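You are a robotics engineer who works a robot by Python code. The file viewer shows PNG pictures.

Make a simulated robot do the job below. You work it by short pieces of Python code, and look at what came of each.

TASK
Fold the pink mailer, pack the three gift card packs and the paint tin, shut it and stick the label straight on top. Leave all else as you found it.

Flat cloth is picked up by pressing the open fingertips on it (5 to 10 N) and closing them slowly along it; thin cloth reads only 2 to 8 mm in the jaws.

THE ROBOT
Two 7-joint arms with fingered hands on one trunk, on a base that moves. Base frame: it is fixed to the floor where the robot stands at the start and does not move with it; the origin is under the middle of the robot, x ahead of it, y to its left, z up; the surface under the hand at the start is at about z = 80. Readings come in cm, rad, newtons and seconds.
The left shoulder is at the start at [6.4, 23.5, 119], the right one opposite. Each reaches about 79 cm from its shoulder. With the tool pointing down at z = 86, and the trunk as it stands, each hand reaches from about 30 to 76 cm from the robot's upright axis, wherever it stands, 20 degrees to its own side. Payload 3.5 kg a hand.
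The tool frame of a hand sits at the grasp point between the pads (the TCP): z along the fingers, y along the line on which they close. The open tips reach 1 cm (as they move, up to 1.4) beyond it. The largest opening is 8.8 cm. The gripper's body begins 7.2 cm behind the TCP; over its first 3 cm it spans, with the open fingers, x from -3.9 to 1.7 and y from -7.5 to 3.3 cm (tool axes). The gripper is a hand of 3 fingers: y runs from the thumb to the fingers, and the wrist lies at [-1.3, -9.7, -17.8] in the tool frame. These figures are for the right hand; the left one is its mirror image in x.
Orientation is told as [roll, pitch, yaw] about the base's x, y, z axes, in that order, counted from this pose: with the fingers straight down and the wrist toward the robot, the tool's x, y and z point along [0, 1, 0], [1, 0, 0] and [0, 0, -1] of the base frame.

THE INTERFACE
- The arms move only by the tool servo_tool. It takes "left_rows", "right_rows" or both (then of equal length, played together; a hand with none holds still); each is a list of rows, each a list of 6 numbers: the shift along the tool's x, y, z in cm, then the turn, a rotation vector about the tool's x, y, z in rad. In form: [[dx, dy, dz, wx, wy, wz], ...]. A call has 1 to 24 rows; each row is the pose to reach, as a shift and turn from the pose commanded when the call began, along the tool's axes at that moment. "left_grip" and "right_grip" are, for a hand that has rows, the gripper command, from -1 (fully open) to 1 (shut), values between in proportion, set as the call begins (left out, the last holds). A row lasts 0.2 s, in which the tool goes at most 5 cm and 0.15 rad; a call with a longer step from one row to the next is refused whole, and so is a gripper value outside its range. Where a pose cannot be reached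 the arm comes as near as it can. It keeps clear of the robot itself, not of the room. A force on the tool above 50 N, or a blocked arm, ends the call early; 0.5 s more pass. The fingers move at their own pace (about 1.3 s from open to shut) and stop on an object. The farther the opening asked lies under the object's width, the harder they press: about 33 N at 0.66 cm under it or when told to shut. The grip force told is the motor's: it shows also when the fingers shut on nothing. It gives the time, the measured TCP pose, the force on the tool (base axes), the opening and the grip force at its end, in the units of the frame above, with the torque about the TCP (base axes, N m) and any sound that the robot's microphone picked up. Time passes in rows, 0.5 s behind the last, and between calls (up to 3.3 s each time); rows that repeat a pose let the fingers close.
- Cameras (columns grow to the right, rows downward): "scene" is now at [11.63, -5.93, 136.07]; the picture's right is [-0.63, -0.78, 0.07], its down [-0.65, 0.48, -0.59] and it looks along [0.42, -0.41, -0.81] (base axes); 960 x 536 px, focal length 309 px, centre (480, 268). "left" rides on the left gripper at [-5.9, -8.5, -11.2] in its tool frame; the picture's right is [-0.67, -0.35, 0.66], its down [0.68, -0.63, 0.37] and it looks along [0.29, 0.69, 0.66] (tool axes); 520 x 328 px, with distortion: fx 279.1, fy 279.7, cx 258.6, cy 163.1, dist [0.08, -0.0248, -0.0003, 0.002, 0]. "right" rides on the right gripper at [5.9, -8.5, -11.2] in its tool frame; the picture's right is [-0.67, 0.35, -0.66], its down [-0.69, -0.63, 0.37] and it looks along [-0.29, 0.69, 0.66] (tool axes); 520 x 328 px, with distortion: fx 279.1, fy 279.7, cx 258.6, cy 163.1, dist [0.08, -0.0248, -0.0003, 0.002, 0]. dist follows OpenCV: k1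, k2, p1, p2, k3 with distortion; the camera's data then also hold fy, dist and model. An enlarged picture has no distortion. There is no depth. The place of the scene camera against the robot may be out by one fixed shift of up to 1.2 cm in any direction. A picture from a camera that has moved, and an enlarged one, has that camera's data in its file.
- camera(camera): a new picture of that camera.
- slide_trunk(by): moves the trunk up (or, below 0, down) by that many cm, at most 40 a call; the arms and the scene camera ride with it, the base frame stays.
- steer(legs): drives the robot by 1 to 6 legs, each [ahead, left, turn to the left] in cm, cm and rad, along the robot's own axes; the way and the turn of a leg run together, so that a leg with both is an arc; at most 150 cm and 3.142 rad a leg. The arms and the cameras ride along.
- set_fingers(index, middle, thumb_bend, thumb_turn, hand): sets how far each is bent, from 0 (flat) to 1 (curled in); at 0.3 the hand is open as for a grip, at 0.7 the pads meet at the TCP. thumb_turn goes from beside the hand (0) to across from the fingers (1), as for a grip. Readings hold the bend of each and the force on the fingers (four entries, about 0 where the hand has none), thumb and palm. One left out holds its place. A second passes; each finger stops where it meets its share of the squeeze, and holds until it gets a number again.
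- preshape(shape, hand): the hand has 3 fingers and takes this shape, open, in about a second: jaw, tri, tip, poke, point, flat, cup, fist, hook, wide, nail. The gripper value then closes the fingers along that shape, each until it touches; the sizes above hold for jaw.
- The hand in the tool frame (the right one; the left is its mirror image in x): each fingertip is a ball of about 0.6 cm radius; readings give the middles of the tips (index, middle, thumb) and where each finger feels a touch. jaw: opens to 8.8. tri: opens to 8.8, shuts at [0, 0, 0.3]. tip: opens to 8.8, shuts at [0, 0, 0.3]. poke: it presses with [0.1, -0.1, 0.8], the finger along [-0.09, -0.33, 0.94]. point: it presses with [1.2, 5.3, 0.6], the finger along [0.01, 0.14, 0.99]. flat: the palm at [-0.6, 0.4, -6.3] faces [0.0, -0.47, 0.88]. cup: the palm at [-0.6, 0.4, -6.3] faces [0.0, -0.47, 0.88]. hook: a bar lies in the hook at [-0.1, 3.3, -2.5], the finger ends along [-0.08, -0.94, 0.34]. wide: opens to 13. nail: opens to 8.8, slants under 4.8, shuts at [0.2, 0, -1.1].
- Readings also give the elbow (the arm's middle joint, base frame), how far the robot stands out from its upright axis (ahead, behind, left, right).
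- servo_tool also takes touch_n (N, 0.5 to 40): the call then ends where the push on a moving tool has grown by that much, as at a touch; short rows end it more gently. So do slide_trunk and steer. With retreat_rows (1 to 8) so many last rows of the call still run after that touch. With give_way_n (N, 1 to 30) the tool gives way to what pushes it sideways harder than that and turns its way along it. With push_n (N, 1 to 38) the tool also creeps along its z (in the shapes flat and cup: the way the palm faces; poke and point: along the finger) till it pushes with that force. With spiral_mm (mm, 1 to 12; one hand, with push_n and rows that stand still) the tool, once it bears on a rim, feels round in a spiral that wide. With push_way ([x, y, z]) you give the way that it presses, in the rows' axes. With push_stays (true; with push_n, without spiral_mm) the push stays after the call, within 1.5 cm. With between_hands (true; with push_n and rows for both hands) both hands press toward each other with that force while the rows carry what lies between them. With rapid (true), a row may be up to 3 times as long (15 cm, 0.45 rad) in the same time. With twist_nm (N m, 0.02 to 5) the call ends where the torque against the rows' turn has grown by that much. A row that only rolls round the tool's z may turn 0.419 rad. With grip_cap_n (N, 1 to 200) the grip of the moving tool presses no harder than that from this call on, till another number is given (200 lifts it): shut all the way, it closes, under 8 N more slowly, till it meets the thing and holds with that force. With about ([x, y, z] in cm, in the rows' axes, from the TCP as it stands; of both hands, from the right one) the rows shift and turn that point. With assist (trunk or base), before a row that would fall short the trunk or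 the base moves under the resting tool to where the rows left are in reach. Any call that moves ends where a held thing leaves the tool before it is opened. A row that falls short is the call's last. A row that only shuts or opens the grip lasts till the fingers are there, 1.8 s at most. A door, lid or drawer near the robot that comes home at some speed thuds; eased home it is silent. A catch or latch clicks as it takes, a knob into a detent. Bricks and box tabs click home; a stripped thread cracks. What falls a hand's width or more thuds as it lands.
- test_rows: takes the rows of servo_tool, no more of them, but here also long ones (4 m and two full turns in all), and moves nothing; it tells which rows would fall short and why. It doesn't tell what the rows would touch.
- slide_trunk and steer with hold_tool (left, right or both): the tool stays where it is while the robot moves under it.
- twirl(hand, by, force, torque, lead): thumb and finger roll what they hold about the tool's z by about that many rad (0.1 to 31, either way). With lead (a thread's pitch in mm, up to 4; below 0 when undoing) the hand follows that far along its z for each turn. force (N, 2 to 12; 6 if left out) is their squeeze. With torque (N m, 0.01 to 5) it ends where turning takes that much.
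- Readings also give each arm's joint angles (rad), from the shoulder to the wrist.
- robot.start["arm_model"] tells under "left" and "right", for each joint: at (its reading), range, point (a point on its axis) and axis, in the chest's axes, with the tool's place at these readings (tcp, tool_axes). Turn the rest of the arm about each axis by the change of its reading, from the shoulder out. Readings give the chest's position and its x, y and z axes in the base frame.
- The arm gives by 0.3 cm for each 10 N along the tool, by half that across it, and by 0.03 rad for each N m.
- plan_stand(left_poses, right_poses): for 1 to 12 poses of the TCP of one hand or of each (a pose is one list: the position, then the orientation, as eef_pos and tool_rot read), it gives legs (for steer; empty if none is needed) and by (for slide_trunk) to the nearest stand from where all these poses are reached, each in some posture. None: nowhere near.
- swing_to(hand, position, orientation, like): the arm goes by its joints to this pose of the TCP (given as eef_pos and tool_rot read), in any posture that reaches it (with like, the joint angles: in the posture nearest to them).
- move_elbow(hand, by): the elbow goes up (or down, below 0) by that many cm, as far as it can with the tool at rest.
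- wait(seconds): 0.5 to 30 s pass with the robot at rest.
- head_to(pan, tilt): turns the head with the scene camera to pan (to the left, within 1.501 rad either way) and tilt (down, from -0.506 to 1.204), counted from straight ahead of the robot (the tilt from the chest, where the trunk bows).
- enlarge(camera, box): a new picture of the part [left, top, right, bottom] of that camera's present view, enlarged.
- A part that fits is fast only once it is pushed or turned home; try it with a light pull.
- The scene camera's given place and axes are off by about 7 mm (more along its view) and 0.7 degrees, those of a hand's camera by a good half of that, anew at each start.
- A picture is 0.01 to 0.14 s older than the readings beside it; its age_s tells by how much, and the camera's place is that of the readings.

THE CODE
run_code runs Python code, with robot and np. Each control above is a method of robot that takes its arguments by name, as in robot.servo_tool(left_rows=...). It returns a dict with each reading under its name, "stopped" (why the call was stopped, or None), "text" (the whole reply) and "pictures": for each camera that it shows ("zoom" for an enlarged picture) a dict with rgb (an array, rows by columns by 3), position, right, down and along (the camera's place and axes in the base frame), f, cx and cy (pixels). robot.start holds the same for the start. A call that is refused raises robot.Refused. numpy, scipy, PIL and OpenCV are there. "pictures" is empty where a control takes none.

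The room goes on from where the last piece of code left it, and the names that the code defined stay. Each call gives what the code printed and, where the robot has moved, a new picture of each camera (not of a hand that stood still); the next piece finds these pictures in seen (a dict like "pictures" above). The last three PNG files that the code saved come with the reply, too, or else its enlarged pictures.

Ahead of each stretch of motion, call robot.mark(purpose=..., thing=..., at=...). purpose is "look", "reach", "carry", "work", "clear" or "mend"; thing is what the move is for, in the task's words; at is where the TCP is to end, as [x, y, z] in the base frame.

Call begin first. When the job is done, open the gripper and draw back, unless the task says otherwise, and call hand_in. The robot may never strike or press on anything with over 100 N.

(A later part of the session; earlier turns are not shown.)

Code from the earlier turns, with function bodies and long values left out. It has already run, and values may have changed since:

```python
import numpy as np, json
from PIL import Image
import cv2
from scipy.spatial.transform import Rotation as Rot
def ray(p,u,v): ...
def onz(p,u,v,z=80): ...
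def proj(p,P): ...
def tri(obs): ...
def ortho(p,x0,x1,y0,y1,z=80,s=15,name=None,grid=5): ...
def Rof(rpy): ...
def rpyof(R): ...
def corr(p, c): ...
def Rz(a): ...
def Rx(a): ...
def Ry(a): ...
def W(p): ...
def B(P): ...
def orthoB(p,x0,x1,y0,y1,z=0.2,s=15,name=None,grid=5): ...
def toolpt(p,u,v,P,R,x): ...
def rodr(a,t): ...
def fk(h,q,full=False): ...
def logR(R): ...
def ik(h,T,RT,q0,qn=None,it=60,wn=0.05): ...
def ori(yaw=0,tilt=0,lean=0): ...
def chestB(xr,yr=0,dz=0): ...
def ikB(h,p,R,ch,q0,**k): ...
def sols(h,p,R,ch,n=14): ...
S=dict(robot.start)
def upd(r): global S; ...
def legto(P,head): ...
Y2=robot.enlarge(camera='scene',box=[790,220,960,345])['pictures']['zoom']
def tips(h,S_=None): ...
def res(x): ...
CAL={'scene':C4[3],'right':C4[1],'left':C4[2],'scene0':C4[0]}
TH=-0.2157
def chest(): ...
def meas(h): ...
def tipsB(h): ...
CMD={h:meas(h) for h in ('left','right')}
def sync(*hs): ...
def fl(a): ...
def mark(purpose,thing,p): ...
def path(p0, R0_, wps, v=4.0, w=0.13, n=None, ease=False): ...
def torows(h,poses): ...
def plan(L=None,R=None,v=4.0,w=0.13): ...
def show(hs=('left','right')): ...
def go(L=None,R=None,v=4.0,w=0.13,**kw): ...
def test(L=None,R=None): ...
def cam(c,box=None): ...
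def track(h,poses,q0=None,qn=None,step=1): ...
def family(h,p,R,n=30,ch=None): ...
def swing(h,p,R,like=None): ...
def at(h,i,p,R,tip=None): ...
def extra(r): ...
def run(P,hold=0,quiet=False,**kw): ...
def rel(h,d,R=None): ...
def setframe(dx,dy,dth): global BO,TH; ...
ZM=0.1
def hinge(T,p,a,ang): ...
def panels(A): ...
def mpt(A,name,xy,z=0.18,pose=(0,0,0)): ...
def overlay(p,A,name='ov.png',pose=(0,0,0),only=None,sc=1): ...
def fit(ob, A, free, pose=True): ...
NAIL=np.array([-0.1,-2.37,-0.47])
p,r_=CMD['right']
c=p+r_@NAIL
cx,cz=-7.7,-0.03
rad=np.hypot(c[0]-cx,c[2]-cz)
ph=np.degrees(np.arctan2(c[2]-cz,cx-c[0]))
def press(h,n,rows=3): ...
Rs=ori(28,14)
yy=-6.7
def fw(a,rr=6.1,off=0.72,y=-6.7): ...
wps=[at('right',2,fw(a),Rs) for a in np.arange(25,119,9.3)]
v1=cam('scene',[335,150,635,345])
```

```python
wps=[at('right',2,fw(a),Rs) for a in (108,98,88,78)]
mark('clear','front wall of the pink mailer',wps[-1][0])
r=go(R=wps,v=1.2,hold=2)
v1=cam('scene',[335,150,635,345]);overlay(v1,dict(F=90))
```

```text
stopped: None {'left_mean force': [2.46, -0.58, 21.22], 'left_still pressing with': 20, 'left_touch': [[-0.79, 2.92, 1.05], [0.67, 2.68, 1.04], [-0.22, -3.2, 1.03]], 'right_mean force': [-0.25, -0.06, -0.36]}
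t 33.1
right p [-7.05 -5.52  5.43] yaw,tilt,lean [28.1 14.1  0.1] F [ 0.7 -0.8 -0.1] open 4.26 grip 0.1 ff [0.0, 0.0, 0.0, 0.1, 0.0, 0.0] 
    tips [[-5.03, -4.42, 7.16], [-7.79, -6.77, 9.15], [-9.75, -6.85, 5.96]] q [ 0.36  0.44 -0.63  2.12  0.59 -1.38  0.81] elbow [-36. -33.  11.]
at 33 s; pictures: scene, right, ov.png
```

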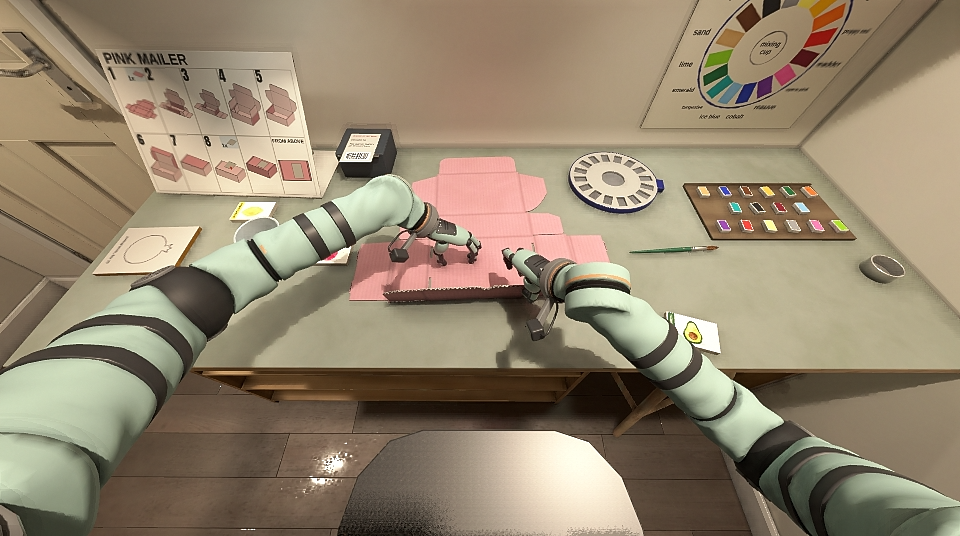

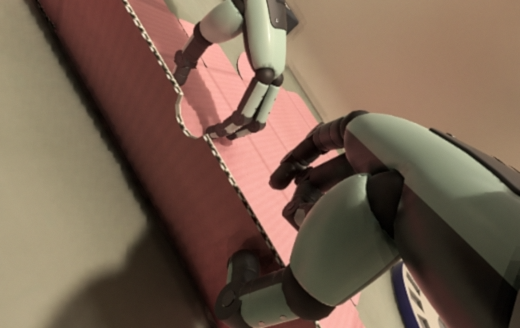

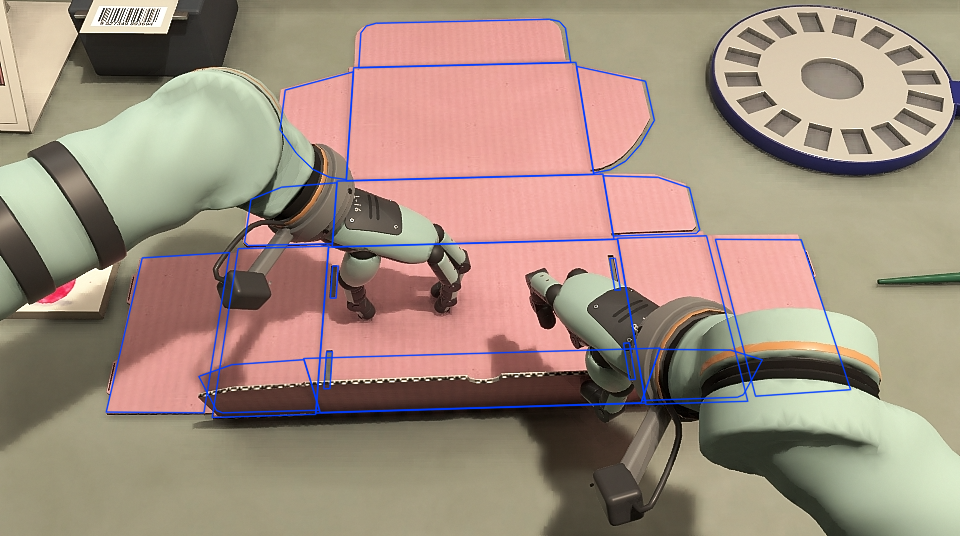

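```python
wps=[at('right',2,fw(a),Rs) for a in (90,102,114,126,133,139)]
mark('work','fold the front wall of the pink mailer',wps[-1][0])
r=go(R=wps,v=1.3,hold=3)
v0=cam('scene',[335,150,635,345]);overlay(v0,dict(F=139),'ov0.png')
wps=[at('right',2,fw(a),Rs) for a in (125,110,95,80)]
mark('clear','front wall of the pink mailer',wps[-1][0])
r=go(R=wps,v=1.6)
v1=cam('scene',[335,150,635,345]);overlay(v1,dict(F=90))
```

```text
stopped: None {'left_mean force': [4.39, -2.11, 19.12], 'left_still pressing with': 20, 'left_touch': [[-0.8, 3.0, 1.02], [0.61, 2.81, 0.98], [-0.32, -3.17, 0.97]], 'right_mean force': [-9.5, 1.48, 4.38], 'right_touch': [None, None, [-0.05, -2.43, -0.45]]}
t 35.0
right p [-1.1  -5.3   4.18] yaw,tilt,lean [27.9 14.1  0.1] F [-8.8 -0.1  4.6] open 4.24 grip 0.0 ff [0.0, 0.0, 0.0, 0.0, 9.1, 0.0] 
    tips [[0.92, -4.22, 5.91], [-1.84, -6.56, 7.9], [-3.81, -6.63, 4.71]] q [ 0.5   0.43 -0.62  1.88  0.63 -1.24  0.74] elbow [-32. -33.  12.]
stopped: None {'left_still pressing with': 20, 'left_touch': [[-0.69, 2.86, 1.03], [0.73, 2.79, 1.02], [-0.32, -3.17, 1.0]], 'right_touch': [None, [-0.64, -0.12, -2.1], None]}
t 36.3
right p [-6.67 -5.28  5.38] yaw,tilt,lean [28.1 14.2  0.2] F [-0.2  0.1  1.9] open 4.16 grip 0.2 ff [0.1, 2.0, 0.0, 0.1, 0.0, 0.0] 
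    tips [[-4.65, -4.19, 7.12], [-7.43, -6.52, 9.18], [-9.22, -6.61, 5.77]] q [ 0.37  0.44 -0.63  2.11  0.59 -1.37  0.81] elbow [-36. -33.  11.]
at 36 s; pictures: scene, right, ov0.png, ov.png
```

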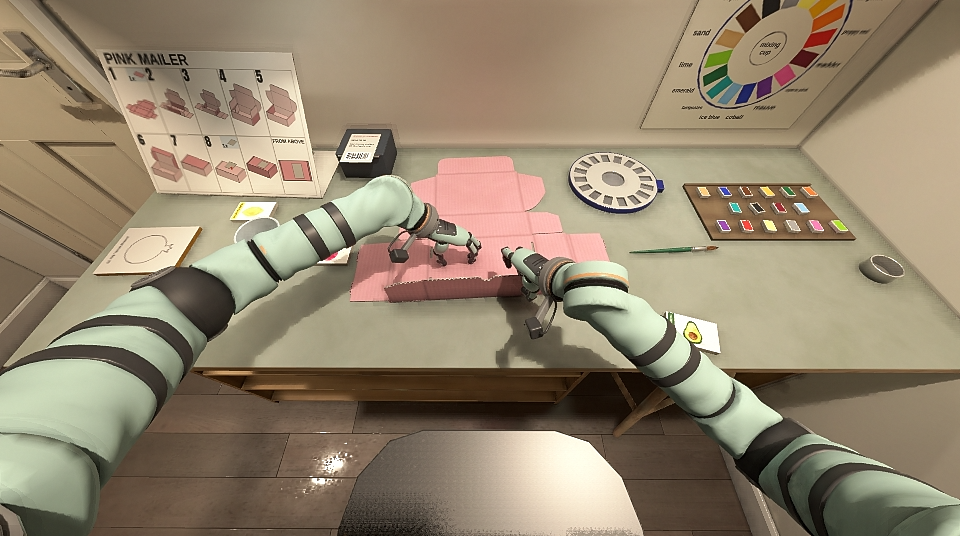

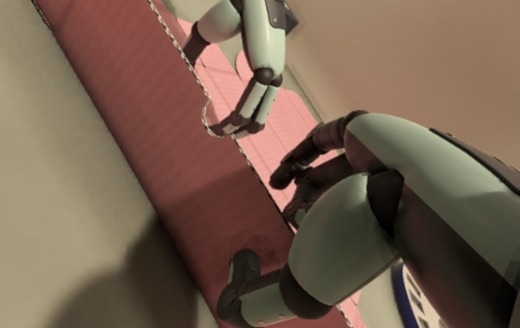

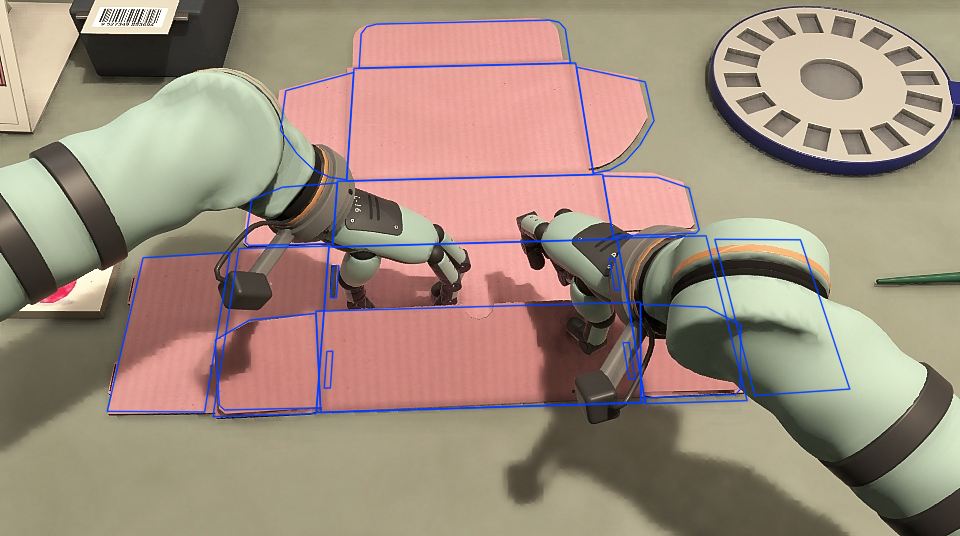

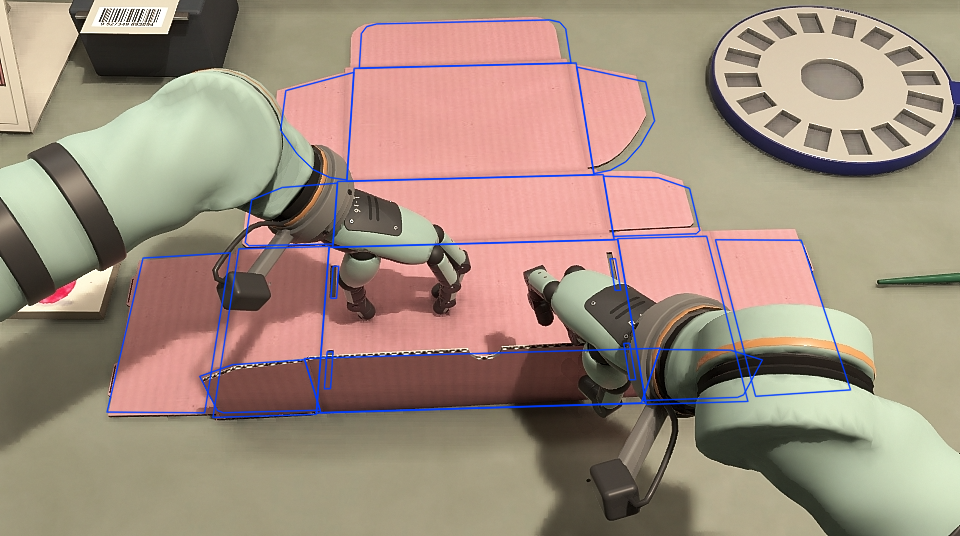

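```python
a,ps=fit([(v1,'base',(4.1,-11.23),(609.5,269)),(v1,'IR',(7.1,-27),(796,230)),(v1,'IL',(-7.1,27),(110,416)),(v1,'IL',(7.1,27),(139,259)),(v1,'DR',(27.1,-17.15),(636,77)),(v1,'DL',(27.1,17.15),(277,91)),(v1,'KR',(13.2,-18.85),(683,184)),(v1,'F',(-15.05,11.6),(307,359)),(v1,'F',(-15.05,1.05),(469,351))],dict(F=90),['F'])
setframe(*ps)
def chain(base,tip,L,kind):
    # rough finger joints between a known knuckle and tip
    base=np.array(base,float);tip=np.array(tip,float);d=tip-base;D=np.hypot(d[1],d[2]);sg=1 if kind!='t' else -1
    k=(1,.8) if kind!='tn' else (0.15,1)
    if kind=='tn': sg=-1
    best=None
    for c in np.linspace(0,2.0,101):
        an=np.cumsum([0,c*k[0],c*k[1]]);v=np.stack([-sg*np.sin(an)*L,np.cos(an)*L],1);e=abs(np.linalg.norm(v.sum(0))-D)
        if best is None or e<best[0]:best=(e,v)
    v=best[1];s=v.sum(0);ro=np.arctan2(d[2],d[1])-np.arctan2(s[1],s[0]);M=np.array([[np.cos(ro),-np.sin(ro)],[np.sin(ro),np.cos(ro)]])
    yz=np.cumsum(v@M.T*D/np.linalg.norm(s),0);f=np.cumsum(L)/sum(L)
    return [base]+[np.r_[base[0]+d[0]*f[i],base[1:]+yz[i]] for i in range(3)]
def handballs(h,ft=None,nail=False):
    ft=np.array(S[h+'_fingertips'] if ft is None else ft,float).copy()
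    if h=='left': ft[:,0]*=-1
    segs=[]
    for nm,b,L,t,kind,rr in [('i',(1.0,2.4,-6.85),[3.7,2.3,1.6],ft[0],'f',[.95,.8,.7,.6]),('m',(-1.3,2.7,-7.1),[4.2,2.5,1.7],ft[1],'f',[.95,.8,.7,.6]),('t',(0,-2.0,-7.5),[3.5,2.6,2.25],ft[2],'tn' if nail else 't',[1.55,1.15,.85,.62])]:
        J=chain(b,t,np.array(L),kind)
        for i in range(3): segs.append((nm+str(i),J[i],J[i+1],rr[i],rr[i+1]))
    for x in (0.6,-2.0): segs.append(('palm',(x*.9,1.8,-7.3),(x,-3.3,-9.9),1.2,1.6))
    segs+=[('wrist',(-1.3,-6.2,-13.1),(-1.3,-9.7,-17.8),3.9,4.3),('cam',(6.2,-9.2,-11.9),(6.3,-9.4,-12.2),1.9,1.9),('brk',(1,-6,-12),(6,-9.2,-12.4),.8,.8)]
    N=[];Pn=[];Rr=[]
    for nm,a,b,r0,r1 in segs:
        a=np.array(a,float);b=np.array(b,float);n=max(2,int(np.linalg.norm(b-a)/.7)+1)
        for f in np.linspace(0,1,n):N.append(nm);Pn.append(a+f*(b-a));Rr.append(r0+f*(r1-r0))
    for t in np.linspace(0,2*np.pi,14,endpoint=False):
        N.append('flange');Pn.append(np.array([-1.3,-4.6,-11])+2.9*(np.cos(t)*np.array([1,0,0])+np.sin(t)*np.array([0,.8,-.6])));Rr.append(.9)
    Pn=np.array(Pn)
    if h=='left':Pn[:,0]*=-1
    return np.array(N),Pn,np.array(Rr)
def placed(hb,p,R,pts=None):
    N,Pn,Rr=hb;Q=p+Pn@R.T
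    if pts is not None:
        f=np.linspace(0,1,12)[:,None];Q=np.vstack([Q,pts[5]+f*(pts[3]-pts[5])]);Rr=np.r_[Rr,np.linspace(4,5,12)];N=np.r_[N,['arm']*12]
    return N,Q,Rr
def polyd(Q,T,poly):
    L=(Q-T[:3,3])@T[:3,:3];pl=np.array(poly,float);a=pl;b=np.roll(pl,-1,0);xy=L[:,None,:2]
    t=np.clip(((xy-a)*(b-a)).sum(2)/((b-a)**2).sum(1),0,1);de=np.linalg.norm(xy-(a+t[...,None]*(b-a)),axis=2).min(1)
    cr=(b-a)[:,0]*(xy-a)[...,1]-(b-a)[:,1]*(xy-a)[...,0];ins=(cr>=0).all(1)|(cr<=0).all(1)
    return np.hypot(np.where(ins,0,de),L[:,2]-ZM)-0.09
def clear(pl,A,thr=0.5,other=None):
    N,Q,Rr=pl;out=[]
    for n,(T,poly) in panels(A).items():
        if n[0]=='s':continue
        d=polyd(Q,T,poly)-Rr
        for part in np.unique(N[d<thr]): out.append((n,str(part),round(float(d[N==part].min()),1)))
    d=Q[:,2]-Rr
    for part in np.unique(N[d<thr]): out.append(('table',str(part),round(float(d[N==part].min()),1)))
    if other is not None:
        D=np.linalg.norm(Q[:,None]-other[1][None],axis=2)-Rr[:,None]-other[2][None];i,j=np.unravel_index(D.argmin(),D.shape)
        if D[i,j]<2: out.append(('HAND',str(N[i])+'/'+str(other[0][j]),round(float(D[i,j]),1)))
    return out
def drawballs(p,pls,name='hb.png'):
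    im=np.ascontiguousarray(p['rgb']).copy()
    for N,Q,Rr in pls:
        uv=proj(p,W(Q));z=(W(Q)-p['position'])@p['along']
        for (u,v),r,zz in zip(uv,Rr,z):
            if zz>2: cv2.circle(im,(int(u),int(v)),int(r*p['f']/zz),(0,60,255),1)
    Image.fromarray(im).save(name)
v2=cam('scene',[380,165,660,345])
drawballs(v2,[placed(handballs('left'),*meas('left')),placed(handballs('right',nail=True),*meas('right'))])
drawballs(corr(Y2,CAL['scene']),[placed(handballs('right',robot.start['right_fingertips']),B([19.15,-74.21,101.07]),Rz(TH).T@Rof([0.002,0.003,-0.221]))],'hb2.png')
show()
```

```text
pose [0.315 0.029 0.025] {'F': 89.1} res [ 2.8 -0.9 -0.8  0.7 -2.3 -0.2  0.3  2.1  0.7 -0.5  0.9  0.1  0.3 -2.6 -0.7  0.  -0.4 -0.1]
frame [ 46.433 -37.208  80.05 ] -0.1607074155950288
left p [0.83 5.66 1.2 ] yaw,tilt,lean [-83.    0.5   0.5] F [ 1.6 -1.  21.9] open 4.32 grip 0.0 ff [9.3, 3.2, 0.0, 0.1, 8.6, 0.0] 
    tips [[0.71, 2.99, 0.82], [2.1, 2.95, 0.8], [0.56, 8.48, 0.88]] q [ 0.94  0.61 -0.94  1.39  1.72 -1.13 -0.39] elbow [-19.  36.  22.]
right p [-7.11 -5.14  5.38] yaw,tilt,lean [26.7 14.2  0.2] F [-0.2  0.1  1.9] open 4.16 grip 0.2 ff [0.1, 2.0, 0.0, 0.1, 0.0, 0.0] 
    tips [[-5.07, -4.09, 7.12], [-7.9, -6.35, 9.18], [-9.69, -6.4, 5.77]] q [ 0.37  0.44 -0.63  2.11  0.59 -1.37  0.81] elbow [-37. -33.  11.]
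at 36 s; pictures: hb.png, hb2.png
```

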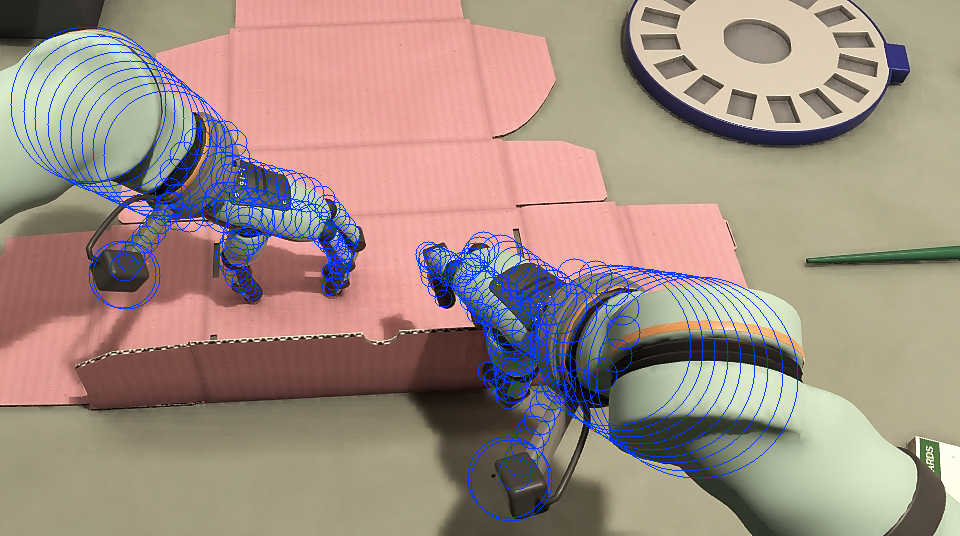

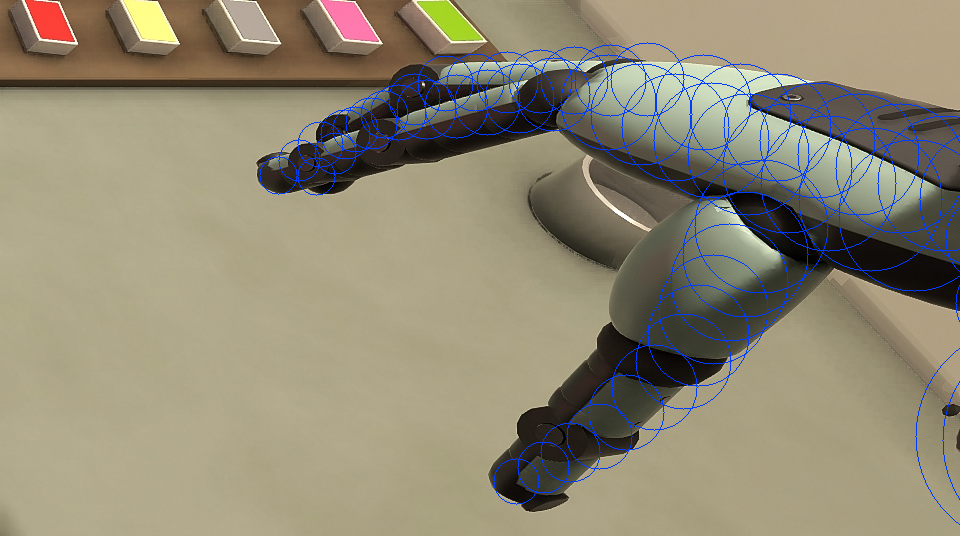

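```python
NB=np.array([45.38,-37.18,80.05])+Rz(-0.2157)@[-11.3,0,0];NT=-0.2157
o=B(NB);dth=NT-TH
def N2B(p,R): return o+Rz(dth)@np.array(p,float),Rz(dth)@R
pl,Rl=CMD['left']
Lw=N2B(pl+[0,0,0.25],Rl)
hov=N2B(*at('right',2,[22.6,-18.3,4],ori(55,5)))
up=rel('right',[0.3,0,3.5])
mid=N2B([14,-12,10.5],ori(40,10))
P=plan(L=[Lw],R=[mid,hov],v=2.2)
track('right',[up]+P['right'],step=3);print(o,dth,len(P['left']))
mark('clear','front wall of the pink mailer',up[0])
r=go(R=[up],v=2,quiet=True)
mark('work','slide the pink mailer nearer',Lw[0])
r=go(L=[Lw],R=[mid,hov],v=1.7)
setframe(o[0],o[1],dth)
v1=cam('scene',[320,175,650,385]);overlay(v1,dict(F=90))
```

```text
0 [-6.9 -5.2  8.8] [ 0.42  0.44 -0.59  2.16  0.69 -1.51  0.85] 0.0 elbow [-36. -32.  12.] wrist [-19. -12.  24.]
3 [-2.9 -8.9  8.1] [ 0.51  0.58 -0.54  2.    0.91 -1.33  0.66] 0.0 elbow [-33. -36.  15.] wrist [-13. -17.  23.]
6 [  1.5 -12.5  10.2] [ 0.66  0.68 -0.5   1.82  1.19 -1.27  0.43] 0.0 elbow [-30. -38.  19.] wrist [ -8. -21.  26.]
9 [  6.2 -14.7   6.7] [ 0.76  0.63 -0.53  1.47  1.39 -1.17  0.01] 0.0 elbow [-27. -36.  20.] wrist [ -1. -24.  23.]
12 [ 11.  -16.9   3.2] [ 0.92  0.52 -0.51  0.98  1.61 -1.18 -0.45] 0.0 elbow [-23. -32.  22.] wrist [  5. -26.  20.]
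[-12.327   0.48    0.   ] -0.054992584404971206 12
stopped: None {'left_still pressing with': 20, 'left_touch': [[-0.8, 2.88, 1.02], [0.67, 2.78, 1.01], [-0.29, -3.25, 0.99]]}
stopped: None {'left_touch': [[-0.77, 2.77, 1.04], [0.7, 2.78, 1.02], [-0.4, -3.14, 0.92]]}
t 41.4
left p [-11.28   6.1    1.06] yaw,tilt,lean [-86.3  -0.    0.2] F [ 2.7 -0.6 13. ] open 4.36 grip 0.0 ff [3.4, 6.6, 0.0, 0.0, 3.5, 0.1] 
    tips [[-11.58, 3.41, 0.79], [-10.09, 3.32, 0.76], [-11.45, 8.96, 0.86]] q [ 0.78  0.78 -1.01  1.9   1.48 -1.1  -0.08] elbow [-23.  42.  22.]
right p [ 10.89 -16.88   3.09] yaw,tilt,lean [51.5  5.2  0.1] F [0.8 0.3 1.2] open 4.15 grip 0.1 ff [0.0, 0.0, 0.0, 0.0, 0.0, 0.1] 
    tips [[12.45, -14.88, 4.44], [11.0, -17.77, 6.92], [9.13, -19.04, 3.93]] q [ 0.89  0.51 -0.47  1.03  1.57 -1.21 -0.41] elbow [-23. -32.  21.]
frame [ 34.342 -34.761  80.05 ] -0.2157
at 41 s; pictures: scene, right, left, ov.png
```

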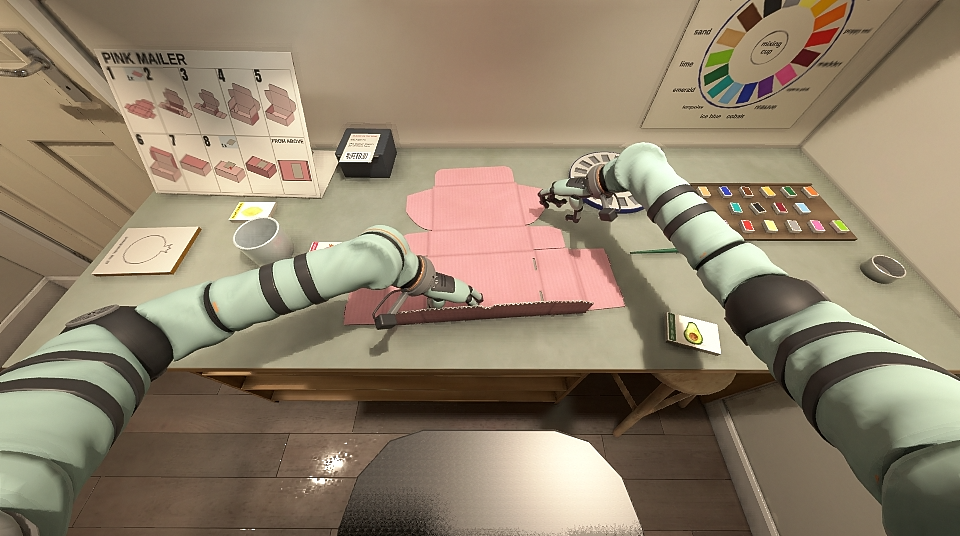

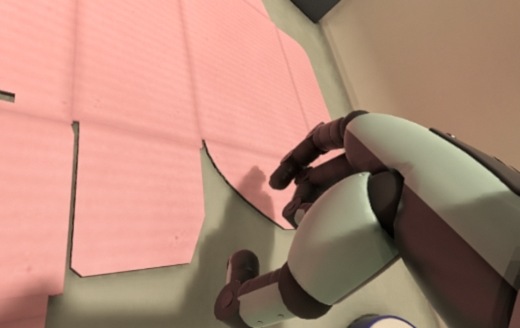

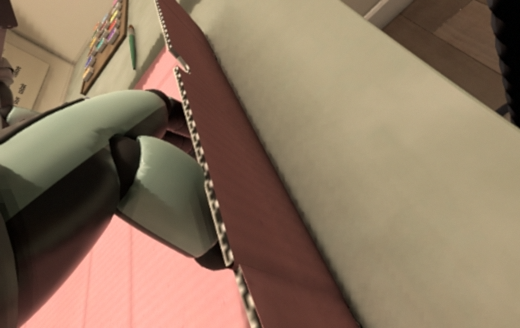

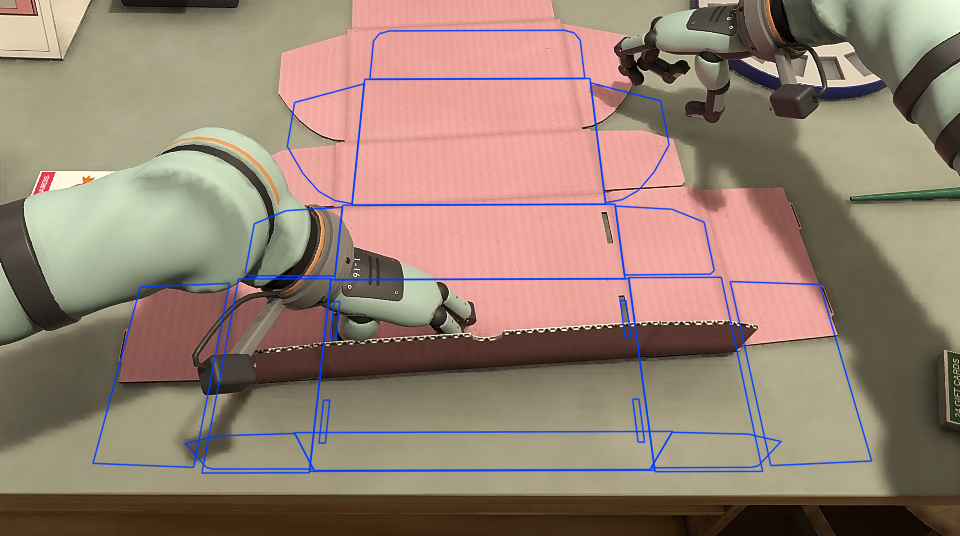

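```python
a,ps=fit([(v1,'base',(4.1,-11.23),(607,228)),(v1,'IR',(7.1,-27),(783,188)),(v1,'IR',(-7.1,-27),(837,336)),(v1,'IL',(-7.1,27),(119,382)),(v1,'DL',(27.1,17.15),(281,53)),(v1,'DL',(21.7,17.15),(278,94)),(v1,'KR',(13.2,-18.85),(675,138)),(v1,'F',(-15.05,-1.05),(503,333)),(v1,'FR',(-13.2,-18.85),(758,326))],dict(F=90),['F'])
setframe(*ps);show();OFF=(o[0],o[1]);print('target frame origin',B(NB),NT-TH)
wp=[rel('left',[1.5,0.5,1.5]),([-0.5,11,4],ori(-90,8))]
mark('mend','hold on the pink mailer base',wp[-1][0])
r=go(L=wp,v=2.5)
r=upd(robot.preshape(shape='flat',hand='left'));print(S['left_fingertips'],S['left_bend']);show(['left'])
v1=cam('scene',[330,200,530,345])
```

```text
pose [7.8   0.208 0.068] {'F': 81.1} res [ 0.2 -0.6 -0.4  0.1  0.3 -0.4 -0.4  0.5  0.9  0.2  0.4 -1.2 -1.1  1.8  0.1  0.4  0.2 -0.6]
frame [ 42.006 -36.227  80.05 ] -0.14810182490166302
left p [-6.67  5.93  1.06] yaw,tilt,lean [-87.   -0.    0.2] F [ 2.7 -0.6 13. ] open 4.36 grip 0.0 ff [3.4, 6.6, 0.0, 0.0, 3.5, 0.1] 
    tips [[-7.01, 3.24, 0.79], [-5.53, 3.13, 0.76], [-6.81, 8.78, 0.86]] q [ 0.78  0.78 -1.01  1.9   1.48 -1.1  -0.08] elbow [-18.  42.  22.]
right p [ 15.2  -17.33   3.09] yaw,tilt,lean [50.8  5.2  0.1] F [0.8 0.3 1.2] open 4.15 grip 0.1 ff [0.0, 0.0, 0.0, 0.0, 0.0, 0.1] 
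    tips [[16.79, -15.35, 4.44], [15.3, -18.22, 6.92], [13.41, -19.47, 3.93]] q [ 0.89  0.51 -0.47  1.03  1.57 -1.21 -0.41] elbow [-19. -32.  21.]
target frame origin [-7.796  0.319  0.   ] -0.06759817509833699
t 42.6
left p [-0.6  11.06  3.84] yaw,tilt,lean [-89.9   7.6  -0.1] F [ 0.8 -0.4  1. ] open 4.45 grip 0.1 ff [0.0, 0.1, 0.0, 0.0, 0.1, 0.0] 
    tips [[-1.14, 8.22, 3.95], [0.4, 8.2, 3.92], [-0.63, 13.97, 3.25]] q [ 0.77  0.88 -0.87  1.72  1.91 -1.09 -0.55] elbow [-19.  44.  23.]
[[-0.96, 7.8, -1.71], [0.85, 8.34, -1.17], [-4.01, 4.29, -3.72]] [0.03, 0.05, 0.73, 0.24]
left p [-0.62 11.03  3.85] yaw,tilt,lean [-89.8   7.6  -0.3] F [ 0.2 -0.1 -0.6] open 8.07 grip 0.1 ff [0.1, 0.1, 0.0, 0.0, 0.1, 0.1] 
    tips [[-1.54, 3.52, 6.58], [0.27, 2.92, 6.11], [-4.6, 7.25, 8.13]] q [ 0.77  0.88 -0.87  1.72  1.91 -1.09 -0.55] elbow [-19.  44.  23.]
at 44 s; pictures: scene, left, 081_zoom.png
```

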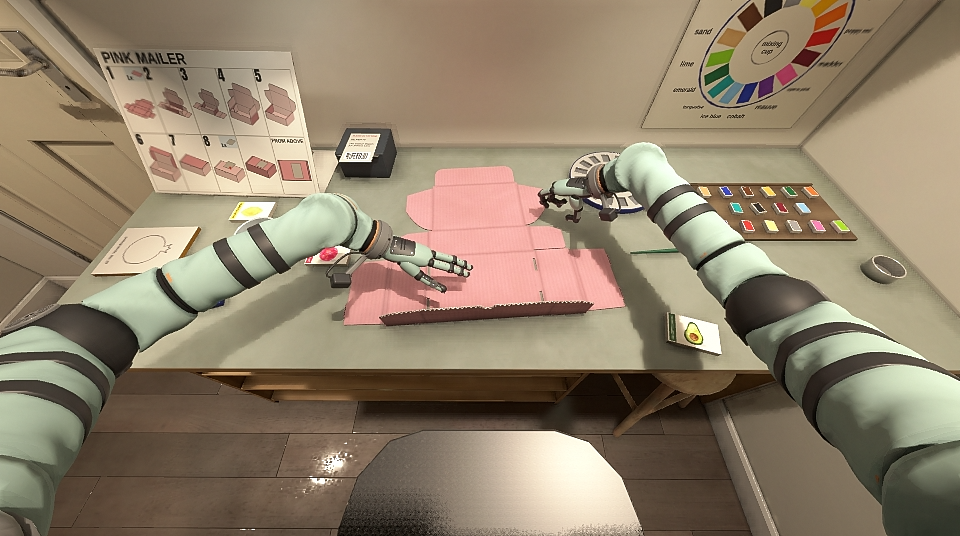

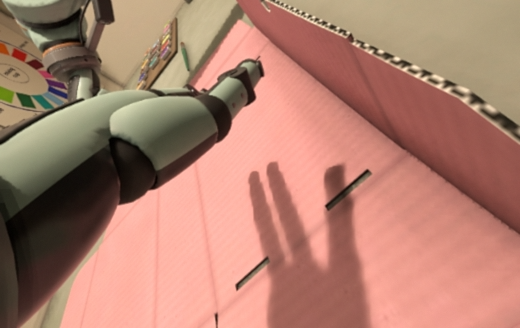

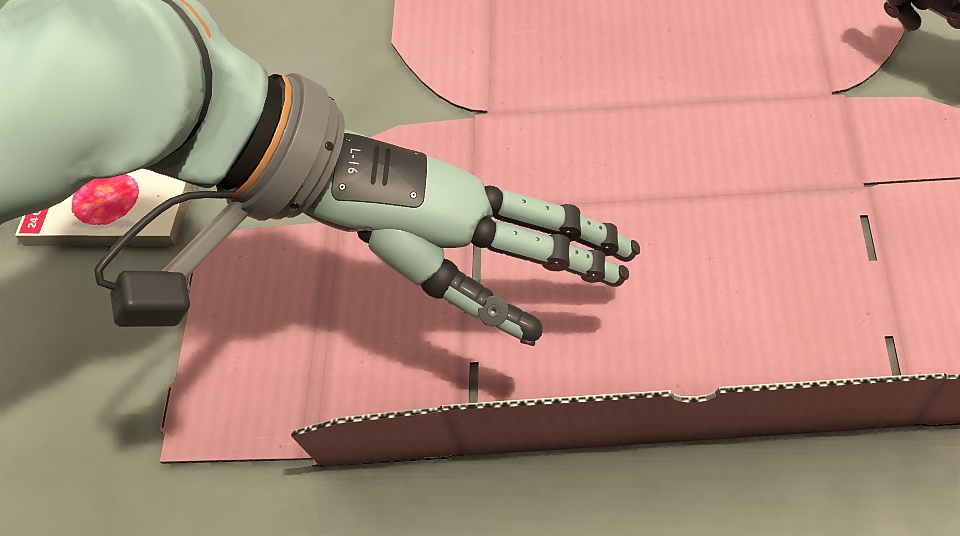

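```python
hbL=handballs('left');FLAT_L=np.array(S['left_fingertips'])
def mind(pl,A,skip=()):
    N,Q,Rr=pl;best=(9,)
    for n,(T,poly) in panels(A).items():
        if n[0]=='s' or n in skip:continue
        d=polyd(Q,T,poly)-Rr;i=d.argmin()
        if d[i]<best[0]:best=(round(float(d[i]),2),n,str(N[i]))
    return best
out=[]
tipm=FLAT_L[:2].mean(0)
for x in (-2.5,-1.5,-.5):
  for y in (4,5.5,7):
    for yaw in (-95,-88,-80):
      for tl in (17,21):
        R=ori(yaw,tl,0);p,R=at('left',0,[x,y,.95],R,tipm)
        pl=placed(hbL,p,R)
        m=min(mind(pl,dict(F=88,K=138,lid=12),skip=('base','SL','IL')),mind(pl,dict(F=88,K=120,lid=12),skip=('base','SL','IL')))
        out.append((m[0],x,y,yaw,tl,m[1:],round(float((pl[1][:,2]-pl[2])[pl[0]=='cam'].min()),1)))
for o_ in sorted(out,reverse=True)[:16]:print(o_)
for ln in (-12,-8,-4,0,4,8,12):
    R=ori(-88,19,0)@Rot.from_rotvec(np.radians(ln)*np.array([0,.72,.69])).as_matrix();print(ln,(FLAT_L@R.T-tipm@R.T)[:,2])
```

```text
(0.9, -1.5, 7, -80, 21, ('F', 't2'), 2.6)
(0.9, -1.5, 5.5, -80, 21, ('F', 't2'), 2.6)
(0.87, -0.5, 7, -80, 21, ('DL', 'palm'), 2.6)
(0.79, -1.5, 7, -88, 21, ('DL', 'palm'), 2.6)
(0.71, -2.5, 7, -95, 21, ('DL', 'palm'), 2.6)
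(0.6, -1.5, 7, -80, 17, ('DL', 'palm'), 4.0)
(0.56, -0.5, 5.5, -80, 21, ('DL', 'palm'), 2.6)
(0.46, -1.5, 5.5, -88, 21, ('DL', 'palm'), 2.6)
(0.45, -2.5, 7, -88, 17, ('F', 't2'), 4.0)
(0.44, -2.5, 7, -88, 21, ('F', 't2'), 2.6)
(0.44, -2.5, 5.5, -88, 21, ('F', 't2'), 2.6)
(0.4, -2.5, 5.5, -95, 21, ('DL', 'palm'), 2.6)
(0.31, -1.5, 5.5, -80, 17, ('DL', 'palm'), 4.0)
(0.27, -0.5, 7, -80, 17, ('DL', 'palm'), 4.0)
(0.23, -2.5, 4, -88, 21, ('DL', 'flange'), 2.6)
(0.21, -1.5, 4, -88, 21, ('DL', 'palm'), 2.6)
-12 [ 0.338 -0.338  1.689]
-8 [ 0.281 -0.281  1.432]
-4 [ 0.225 -0.225  1.177]
0 [ 0.167 -0.167  0.925]
4 [ 0.11  -0.11   0.677]
8 [ 0.053 -0.053  0.435]
12 [-0.003  0.003  0.2  ]
at 44 s; pictures: none, as the robot has not moved
```

```python
def down(h): return fl(CMD[h][1].T@np.array([0,0,-1.]))
def press(h,n,rows=3):
    r=upd(robot.servo_tool(**{h+'_rows':[[0]*6]*rows},push_n=n,push_stays=True,push_way=down(h)))
    mp,mr=meas(h);CMD[h]=(np.r_[CMD[h][0][:2],mp[2]-0.03*n],CMD[h][1]);print(r['stopped'],extra(r));return r
RLf=ori(-82,19)@Rot.from_rotvec(np.radians(8)*np.array([0,.72,.69])).as_matrix()
hp=at('left',0,[-1.0,5.5,1.25],RLf,tipm)
mark('reach','pink mailer base',hp[0])
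r=go(L=[at('left',0,[-1.0,5.5,2.2],RLf,tipm),hp+(1.0,)],v=2.2,quiet=True)
press('left',9);show(['left'])
o=B(NB);dth=NT-TH
Lw=N2B(*CMD['left'])
mark('work','slide the pink mailer nearer',Lw[0])
r=go(L=[Lw],v=1.3,push_n=9,push_way=down('left'),push_stays=True)
setframe(o[0],o[1],dth)
v1=cam('scene',[320,175,650,385]);overlay(v1,dict(F=85))
```

```text
None {'left_mean force': [0.26, -0.19, -0.03], 'left_still pressing with': 9, 'left_touch': [[-0.96, 8.03, -1.65], None, None], 'right_mean force': [-0.31, -0.18, -0.16]}
left p [-1.12 12.79 -3.65] yaw,tilt,lean [-85.6  18.4   7. ] F [-0.2  0.6  1.6] open 0.01 grip 0.0 ff [0.7, 0.3, 0.0, 0.2, 0.0, 0.0] 
    tips [[-2.18, 5.69, 0.8], [-0.19, 4.94, 0.81], [-4.94, 9.22, 1.21]] q [ 0.47  0.78 -0.72  1.6   1.93 -0.88 -1.06] elbow [-25.  44.  17.]
stopped: None {'left_still pressing with': 9, 'left_touch': [[-0.98, 8.13, -1.79], [0.88, 8.9, -1.36], [-3.64, 5.18, -3.72]]}
t 47.5
left p [-7.94 12.99 -3.92] yaw,tilt,lean [-88.8  19.6   6.9] F [ 3.3 -0.3  9. ] open 0.01 grip 0.0 ff [6.5, 2.5, 0.1, 0.0, 1.6, 0.0] 
    tips [[-9.28, 5.93, 0.78], [-7.32, 5.11, 0.77], [-11.69, 9.67, 0.98]] q [ 0.32  0.85 -0.72  1.79  1.88 -0.84 -1.08] elbow [-29.  47.  17.]
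frame [ 34.342 -34.761  80.05 ] -0.2157
at 47 s; pictures: scene, left, ov.png
```

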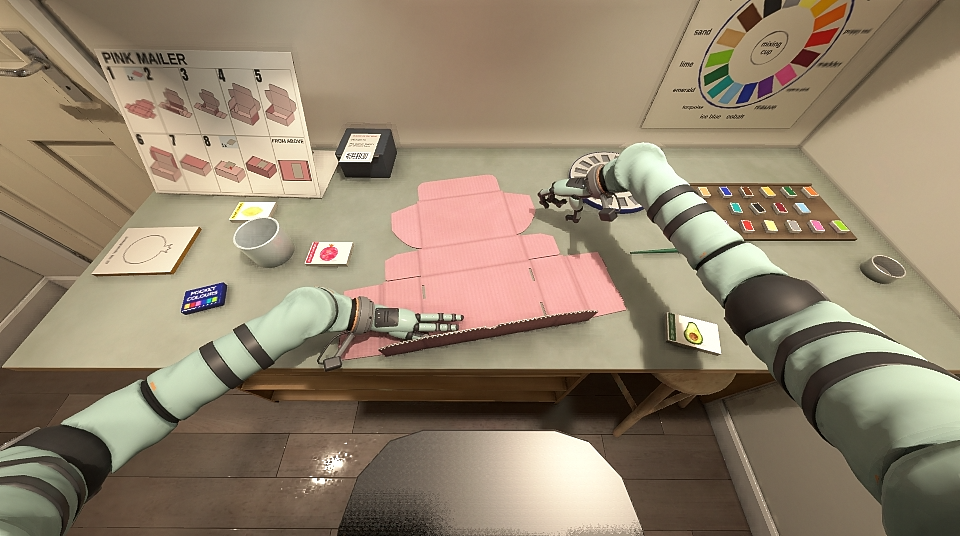

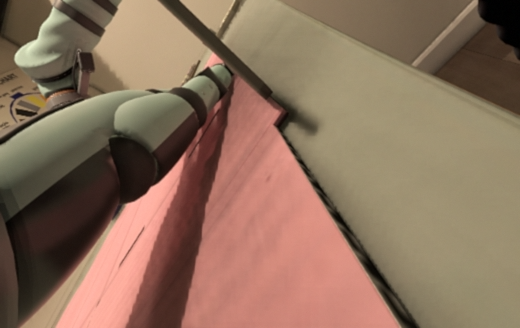

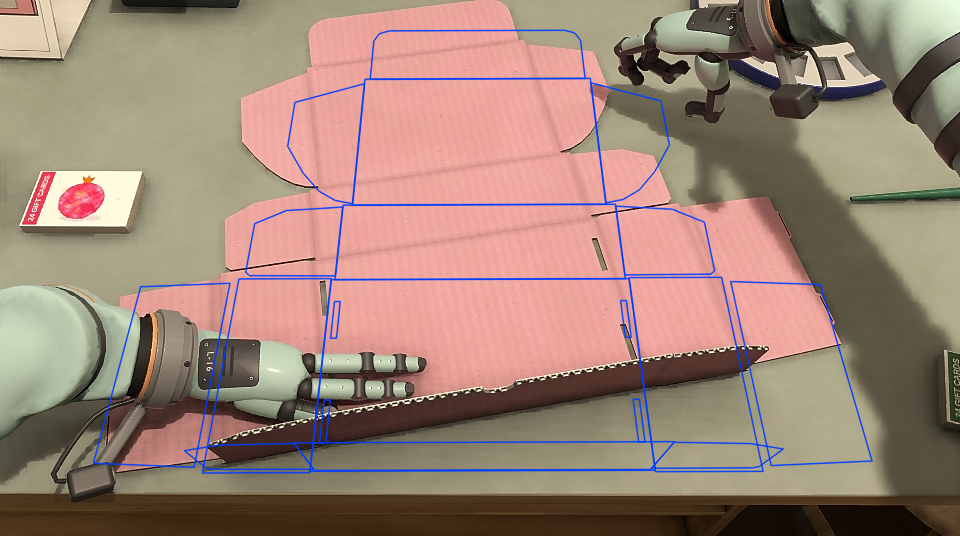

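```python
a,ps=fit([(v1,'base',(4.1,-11.23),(599,254)),(v1,'IR',(7.1,-27),(769,197)),(v1,'IR',(-7.1,-27),(840,345)),(v1,'IL',(7.1,27),(120,296)),(v1,'DL',(27.1,17.15),(242,97)),(v1,'DL',(21.7,17.15),(241,141)),(v1,'KR',(13.2,-18.85),(654,155)),(v1,'DR',(27.1,-17.15),(594,51)),(v1,'F',(-15.05,-1.05),(515,383)),(v1,'FR',(-13.2,-18.85),(768,348))],dict(F=85),['F'])
setframe(*ps);show();print('target frame origin',B(NB),np.degrees(NT-TH))
```

```text
pose [4.019 0.576 0.177] {'F': 80.8} res [-0.  -0.2 -1.1 -0.   0.9 -0.5 -0.1 -0.4 -0.8  0.6  1.4 -0.6  0.3  1.2  0.   0.6 -0.7  0.8  0.2 -1. ]
frame [ 38.391 -35.059  80.05 ] -0.038648187674935275
left p [-2.82 12.75 -3.92] yaw,tilt,lean [-95.1  19.6   6.9] F [ 3.2 -0.7  9. ] open 0.01 grip 0.0 ff [6.5, 2.5, 0.1, 0.0, 1.6, 0.0] 
    tips [[-4.92, 5.88, 0.78], [-3.06, 4.85, 0.77], [-6.91, 9.86, 0.98]] q [ 0.32  0.85 -0.72  1.79  1.88 -0.84 -1.08] elbow [-20.  49.  17.]
right p [ 16.9  -19.8    2.97] yaw,tilt,lean [44.5  5.2  0.1] F [-0.2  0.6  1.1] open 4.15 grip 0.1 ff [0.0, 0.0, 0.1, 0.1, 0.0, 0.0] 
    tips [[18.69, -18.01, 4.32], [16.9, -20.7, 6.8], [14.89, -21.74, 3.81]] q [ 0.9   0.51 -0.47  1.03  1.57 -1.21 -0.42] elbow [-19. -31.  21.]
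target frame origin [-4.058  0.141  0.   ] -10.14432160136854
at 47 s; pictures: none, as the robot has not moved
```

```python
Rp=ori(45,-6)
lp=at('right',0,[15.9,-15.7,0.75],Rp)
print(clear(placed(handballs('right',nail=True),*lp),dict(F=81),0.4))
mark('mend','square the pink mailer',lp[0])
r=go(L=[rel('left',[0.3,0,1.0])],R=[at('right',0,[15.9,-15.7,2.2],Rp),lp+(0.7,)],v=2,quiet=True)
press('right',2,2);show(['right'])
r=go(R=[rel('right',[-6.5,-1.0,0])],v=0.9,push_n=2,push_way=down('right'))
v1=cam('scene',[320,175,650,385]);overlay(v1,dict(F=81),pose=(-3.05,1.3,-0.177))
```

```text
[('table', 'i2', 0.2)]
None {'left_mean force': [0.13, 0.18, -0.32], 'right_mean force': [-0.09, 0.02, 0.54], 'right_still pressing with': 2, 'right_touch': [[0.26, 2.35, -0.41], None, None]}
right p [ 14.05 -17.59  -0.21] yaw,tilt,lean [44.9 -6.1  0.1] F [0.5 0.  1.3] open 4.16 grip 0.1 ff [1.1, 0.0, 0.1, 0.1, 0.0, 0.0] 
    tips [[15.97, -15.68, 0.62], [14.6, -17.95, 3.67], [12.21, -19.38, 1.16]] q [ 0.9   0.48 -0.6   1.08  1.45 -1.3  -0.2 ] elbow [-19. -30.  21.]
stopped: None {'right_touch': [[0.43, 2.46, -0.64], None, None]}
t 51.6
right p [  7.37 -18.64  -0.24] yaw,tilt,lean [44.9 -6.   0.1] F [0.3 1.  0.4] open 4.18 grip 0.1 ff [1.5, 0.0, 0.1, 0.0, 0.0, 0.1] 
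    tips [[9.39, -16.68, 0.57], [7.92, -19.01, 3.64], [5.53, -20.43, 1.13]] q [ 0.71  0.64 -0.6   1.46  1.43 -1.34 -0.03] elbow [-24. -35.  19.]
at 52 s; pictures: scene, right, left, ov.png
```

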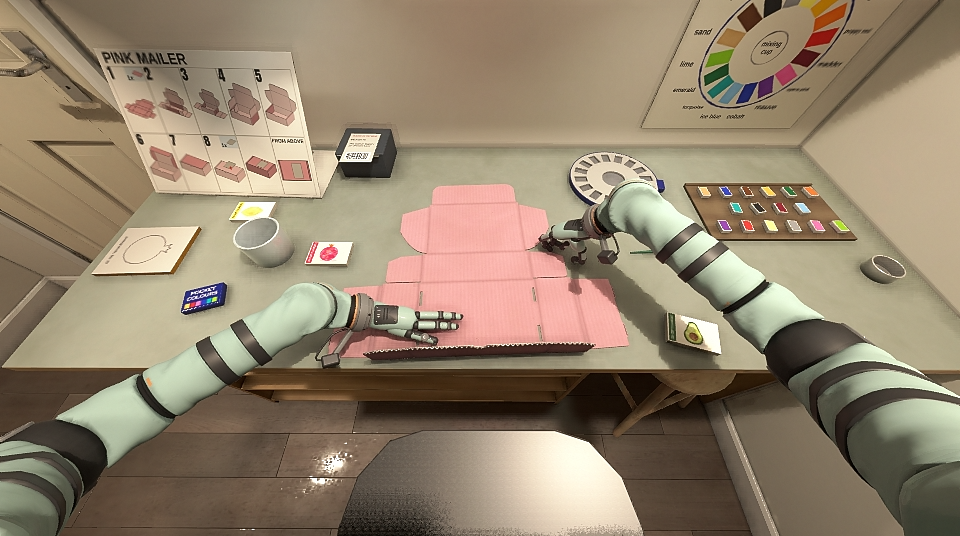

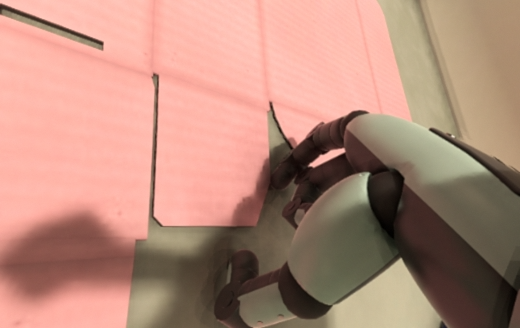

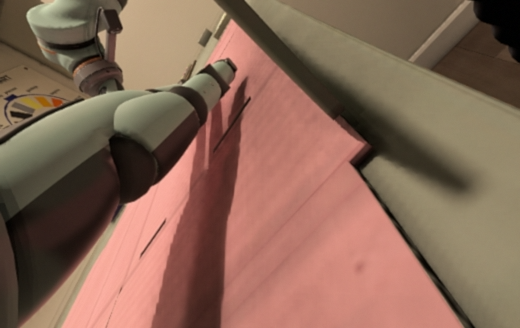

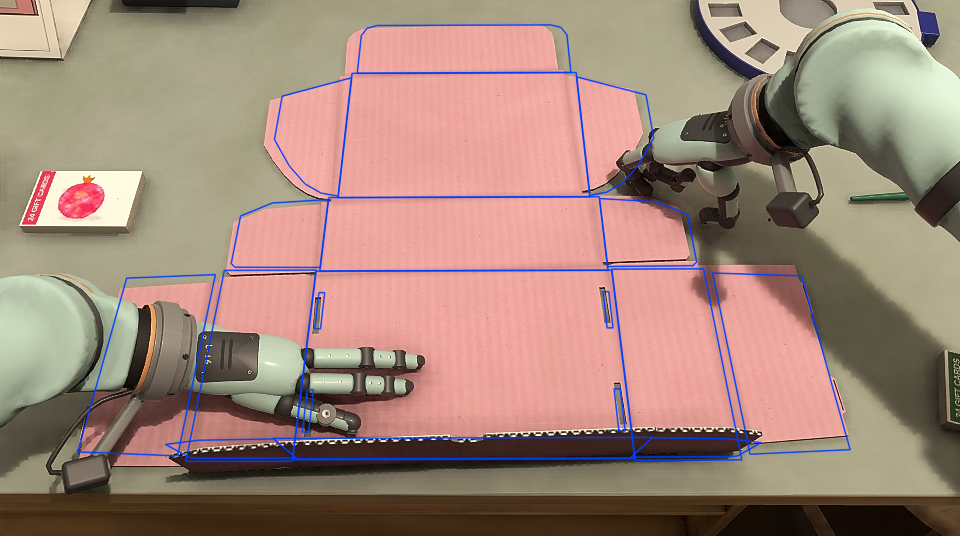

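```python
a,ps=fit([(v1,'base',(4.1,-11.23),(604,306)),(v1,'base',(-4.1,-11.23),(618,402)),(v1,'base',(4.1,11.23),(318,315)),(v1,'IR',(7.1,-27),(795,265)),(v1,'IR',(-7.1,-27),(845,438)),(v1,'DL',(27.1,17.15),(270,100)),(v1,'DL',(21.7,17.15),(265,145)),(v1,'DR',(27.1,-17.15),(635,92)),(v1,'F',(-15.05,-1.05),(484,436)),(v1,'FR',(-13.2,-18.85),(762,434)),(v1,'FL',(-13.2,18.85),(170,457))],dict(F=82),['F'])
setframe(*ps);show();print('target frame origin',B(NB),np.degrees(NT-TH))
print(mind(placed(hbL,CMD['left'][0]-[0,0,.8],CMD['left'][1]),dict(F=88,K=138,lid=12),skip=('base','SL','IL')))
Rs=ori(60,5)
t1=at('right',2,[22.8,-18.15,0.8],Rs)
track('right',path(*CMD['right'],[t1]),step=9)
```

```text
pose [-3.066  1.344 -0.142] {'F': 80.6} res [ 0.6 -1.   1.9  2.2 -1.6 -0.4 -0.5  0.8  3.8 -1.5  0.5  0.6 -0.7 -0.6 -0.7 -1.9 -0.3  1.8  0.3 -0.9 -3.2 -2.1]
frame [ 35.38  -33.598  80.05 ] -0.18110252603146268
left p [-1.31 11.61 -3.42] yaw,tilt,lean [-87.5  18.5   7.2] F [-0.6  0.6 -0.4] open 8.07 grip 0.0 ff [0.1, 0.0, 0.1, 0.0, 0.1, 0.0] 
    tips [[-2.55, 4.48, 1.02], [-0.53, 3.8, 0.99], [-5.21, 8.18, 1.41]] q [ 0.33  0.87 -0.72  1.82  1.86 -0.84 -1.04] elbow [-23.  45.  18.]
right p [ 13.17 -18.3   -0.24] yaw,tilt,lean [53.1 -6.   0.1] F [0.1 1.  0.4] open 4.18 grip 0.1 ff [1.5, 0.0, 0.1, 0.0, 0.0, 0.1] 
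    tips [[14.89, -16.07, 0.57], [13.76, -18.58, 3.64], [11.6, -20.34, 1.13]] q [ 0.71  0.64 -0.6   1.46  1.43 -1.34 -0.03] elbow [-16. -39.  19.]
target frame origin [-0.811 -1.332  0.   ] -1.9822892402109198
(0.38, 'DL', 'flange')
0 [ 16.9 -17.4  -0.2] [ 0.79  0.56 -0.57  1.24  1.49 -1.27 -0.24] 0.0 elbow [-14. -36.  19.] wrist [ 13. -26.  18.]
2 [ 24.2 -15.8  -0.1] [ 1.04  0.36 -0.46  0.61  1.67 -1.19 -0.79] 0.0 elbow [ -8. -29.  23.] wrist [ 20. -26.  17.]
at 52 s; pictures: none, as the robot has not moved
```

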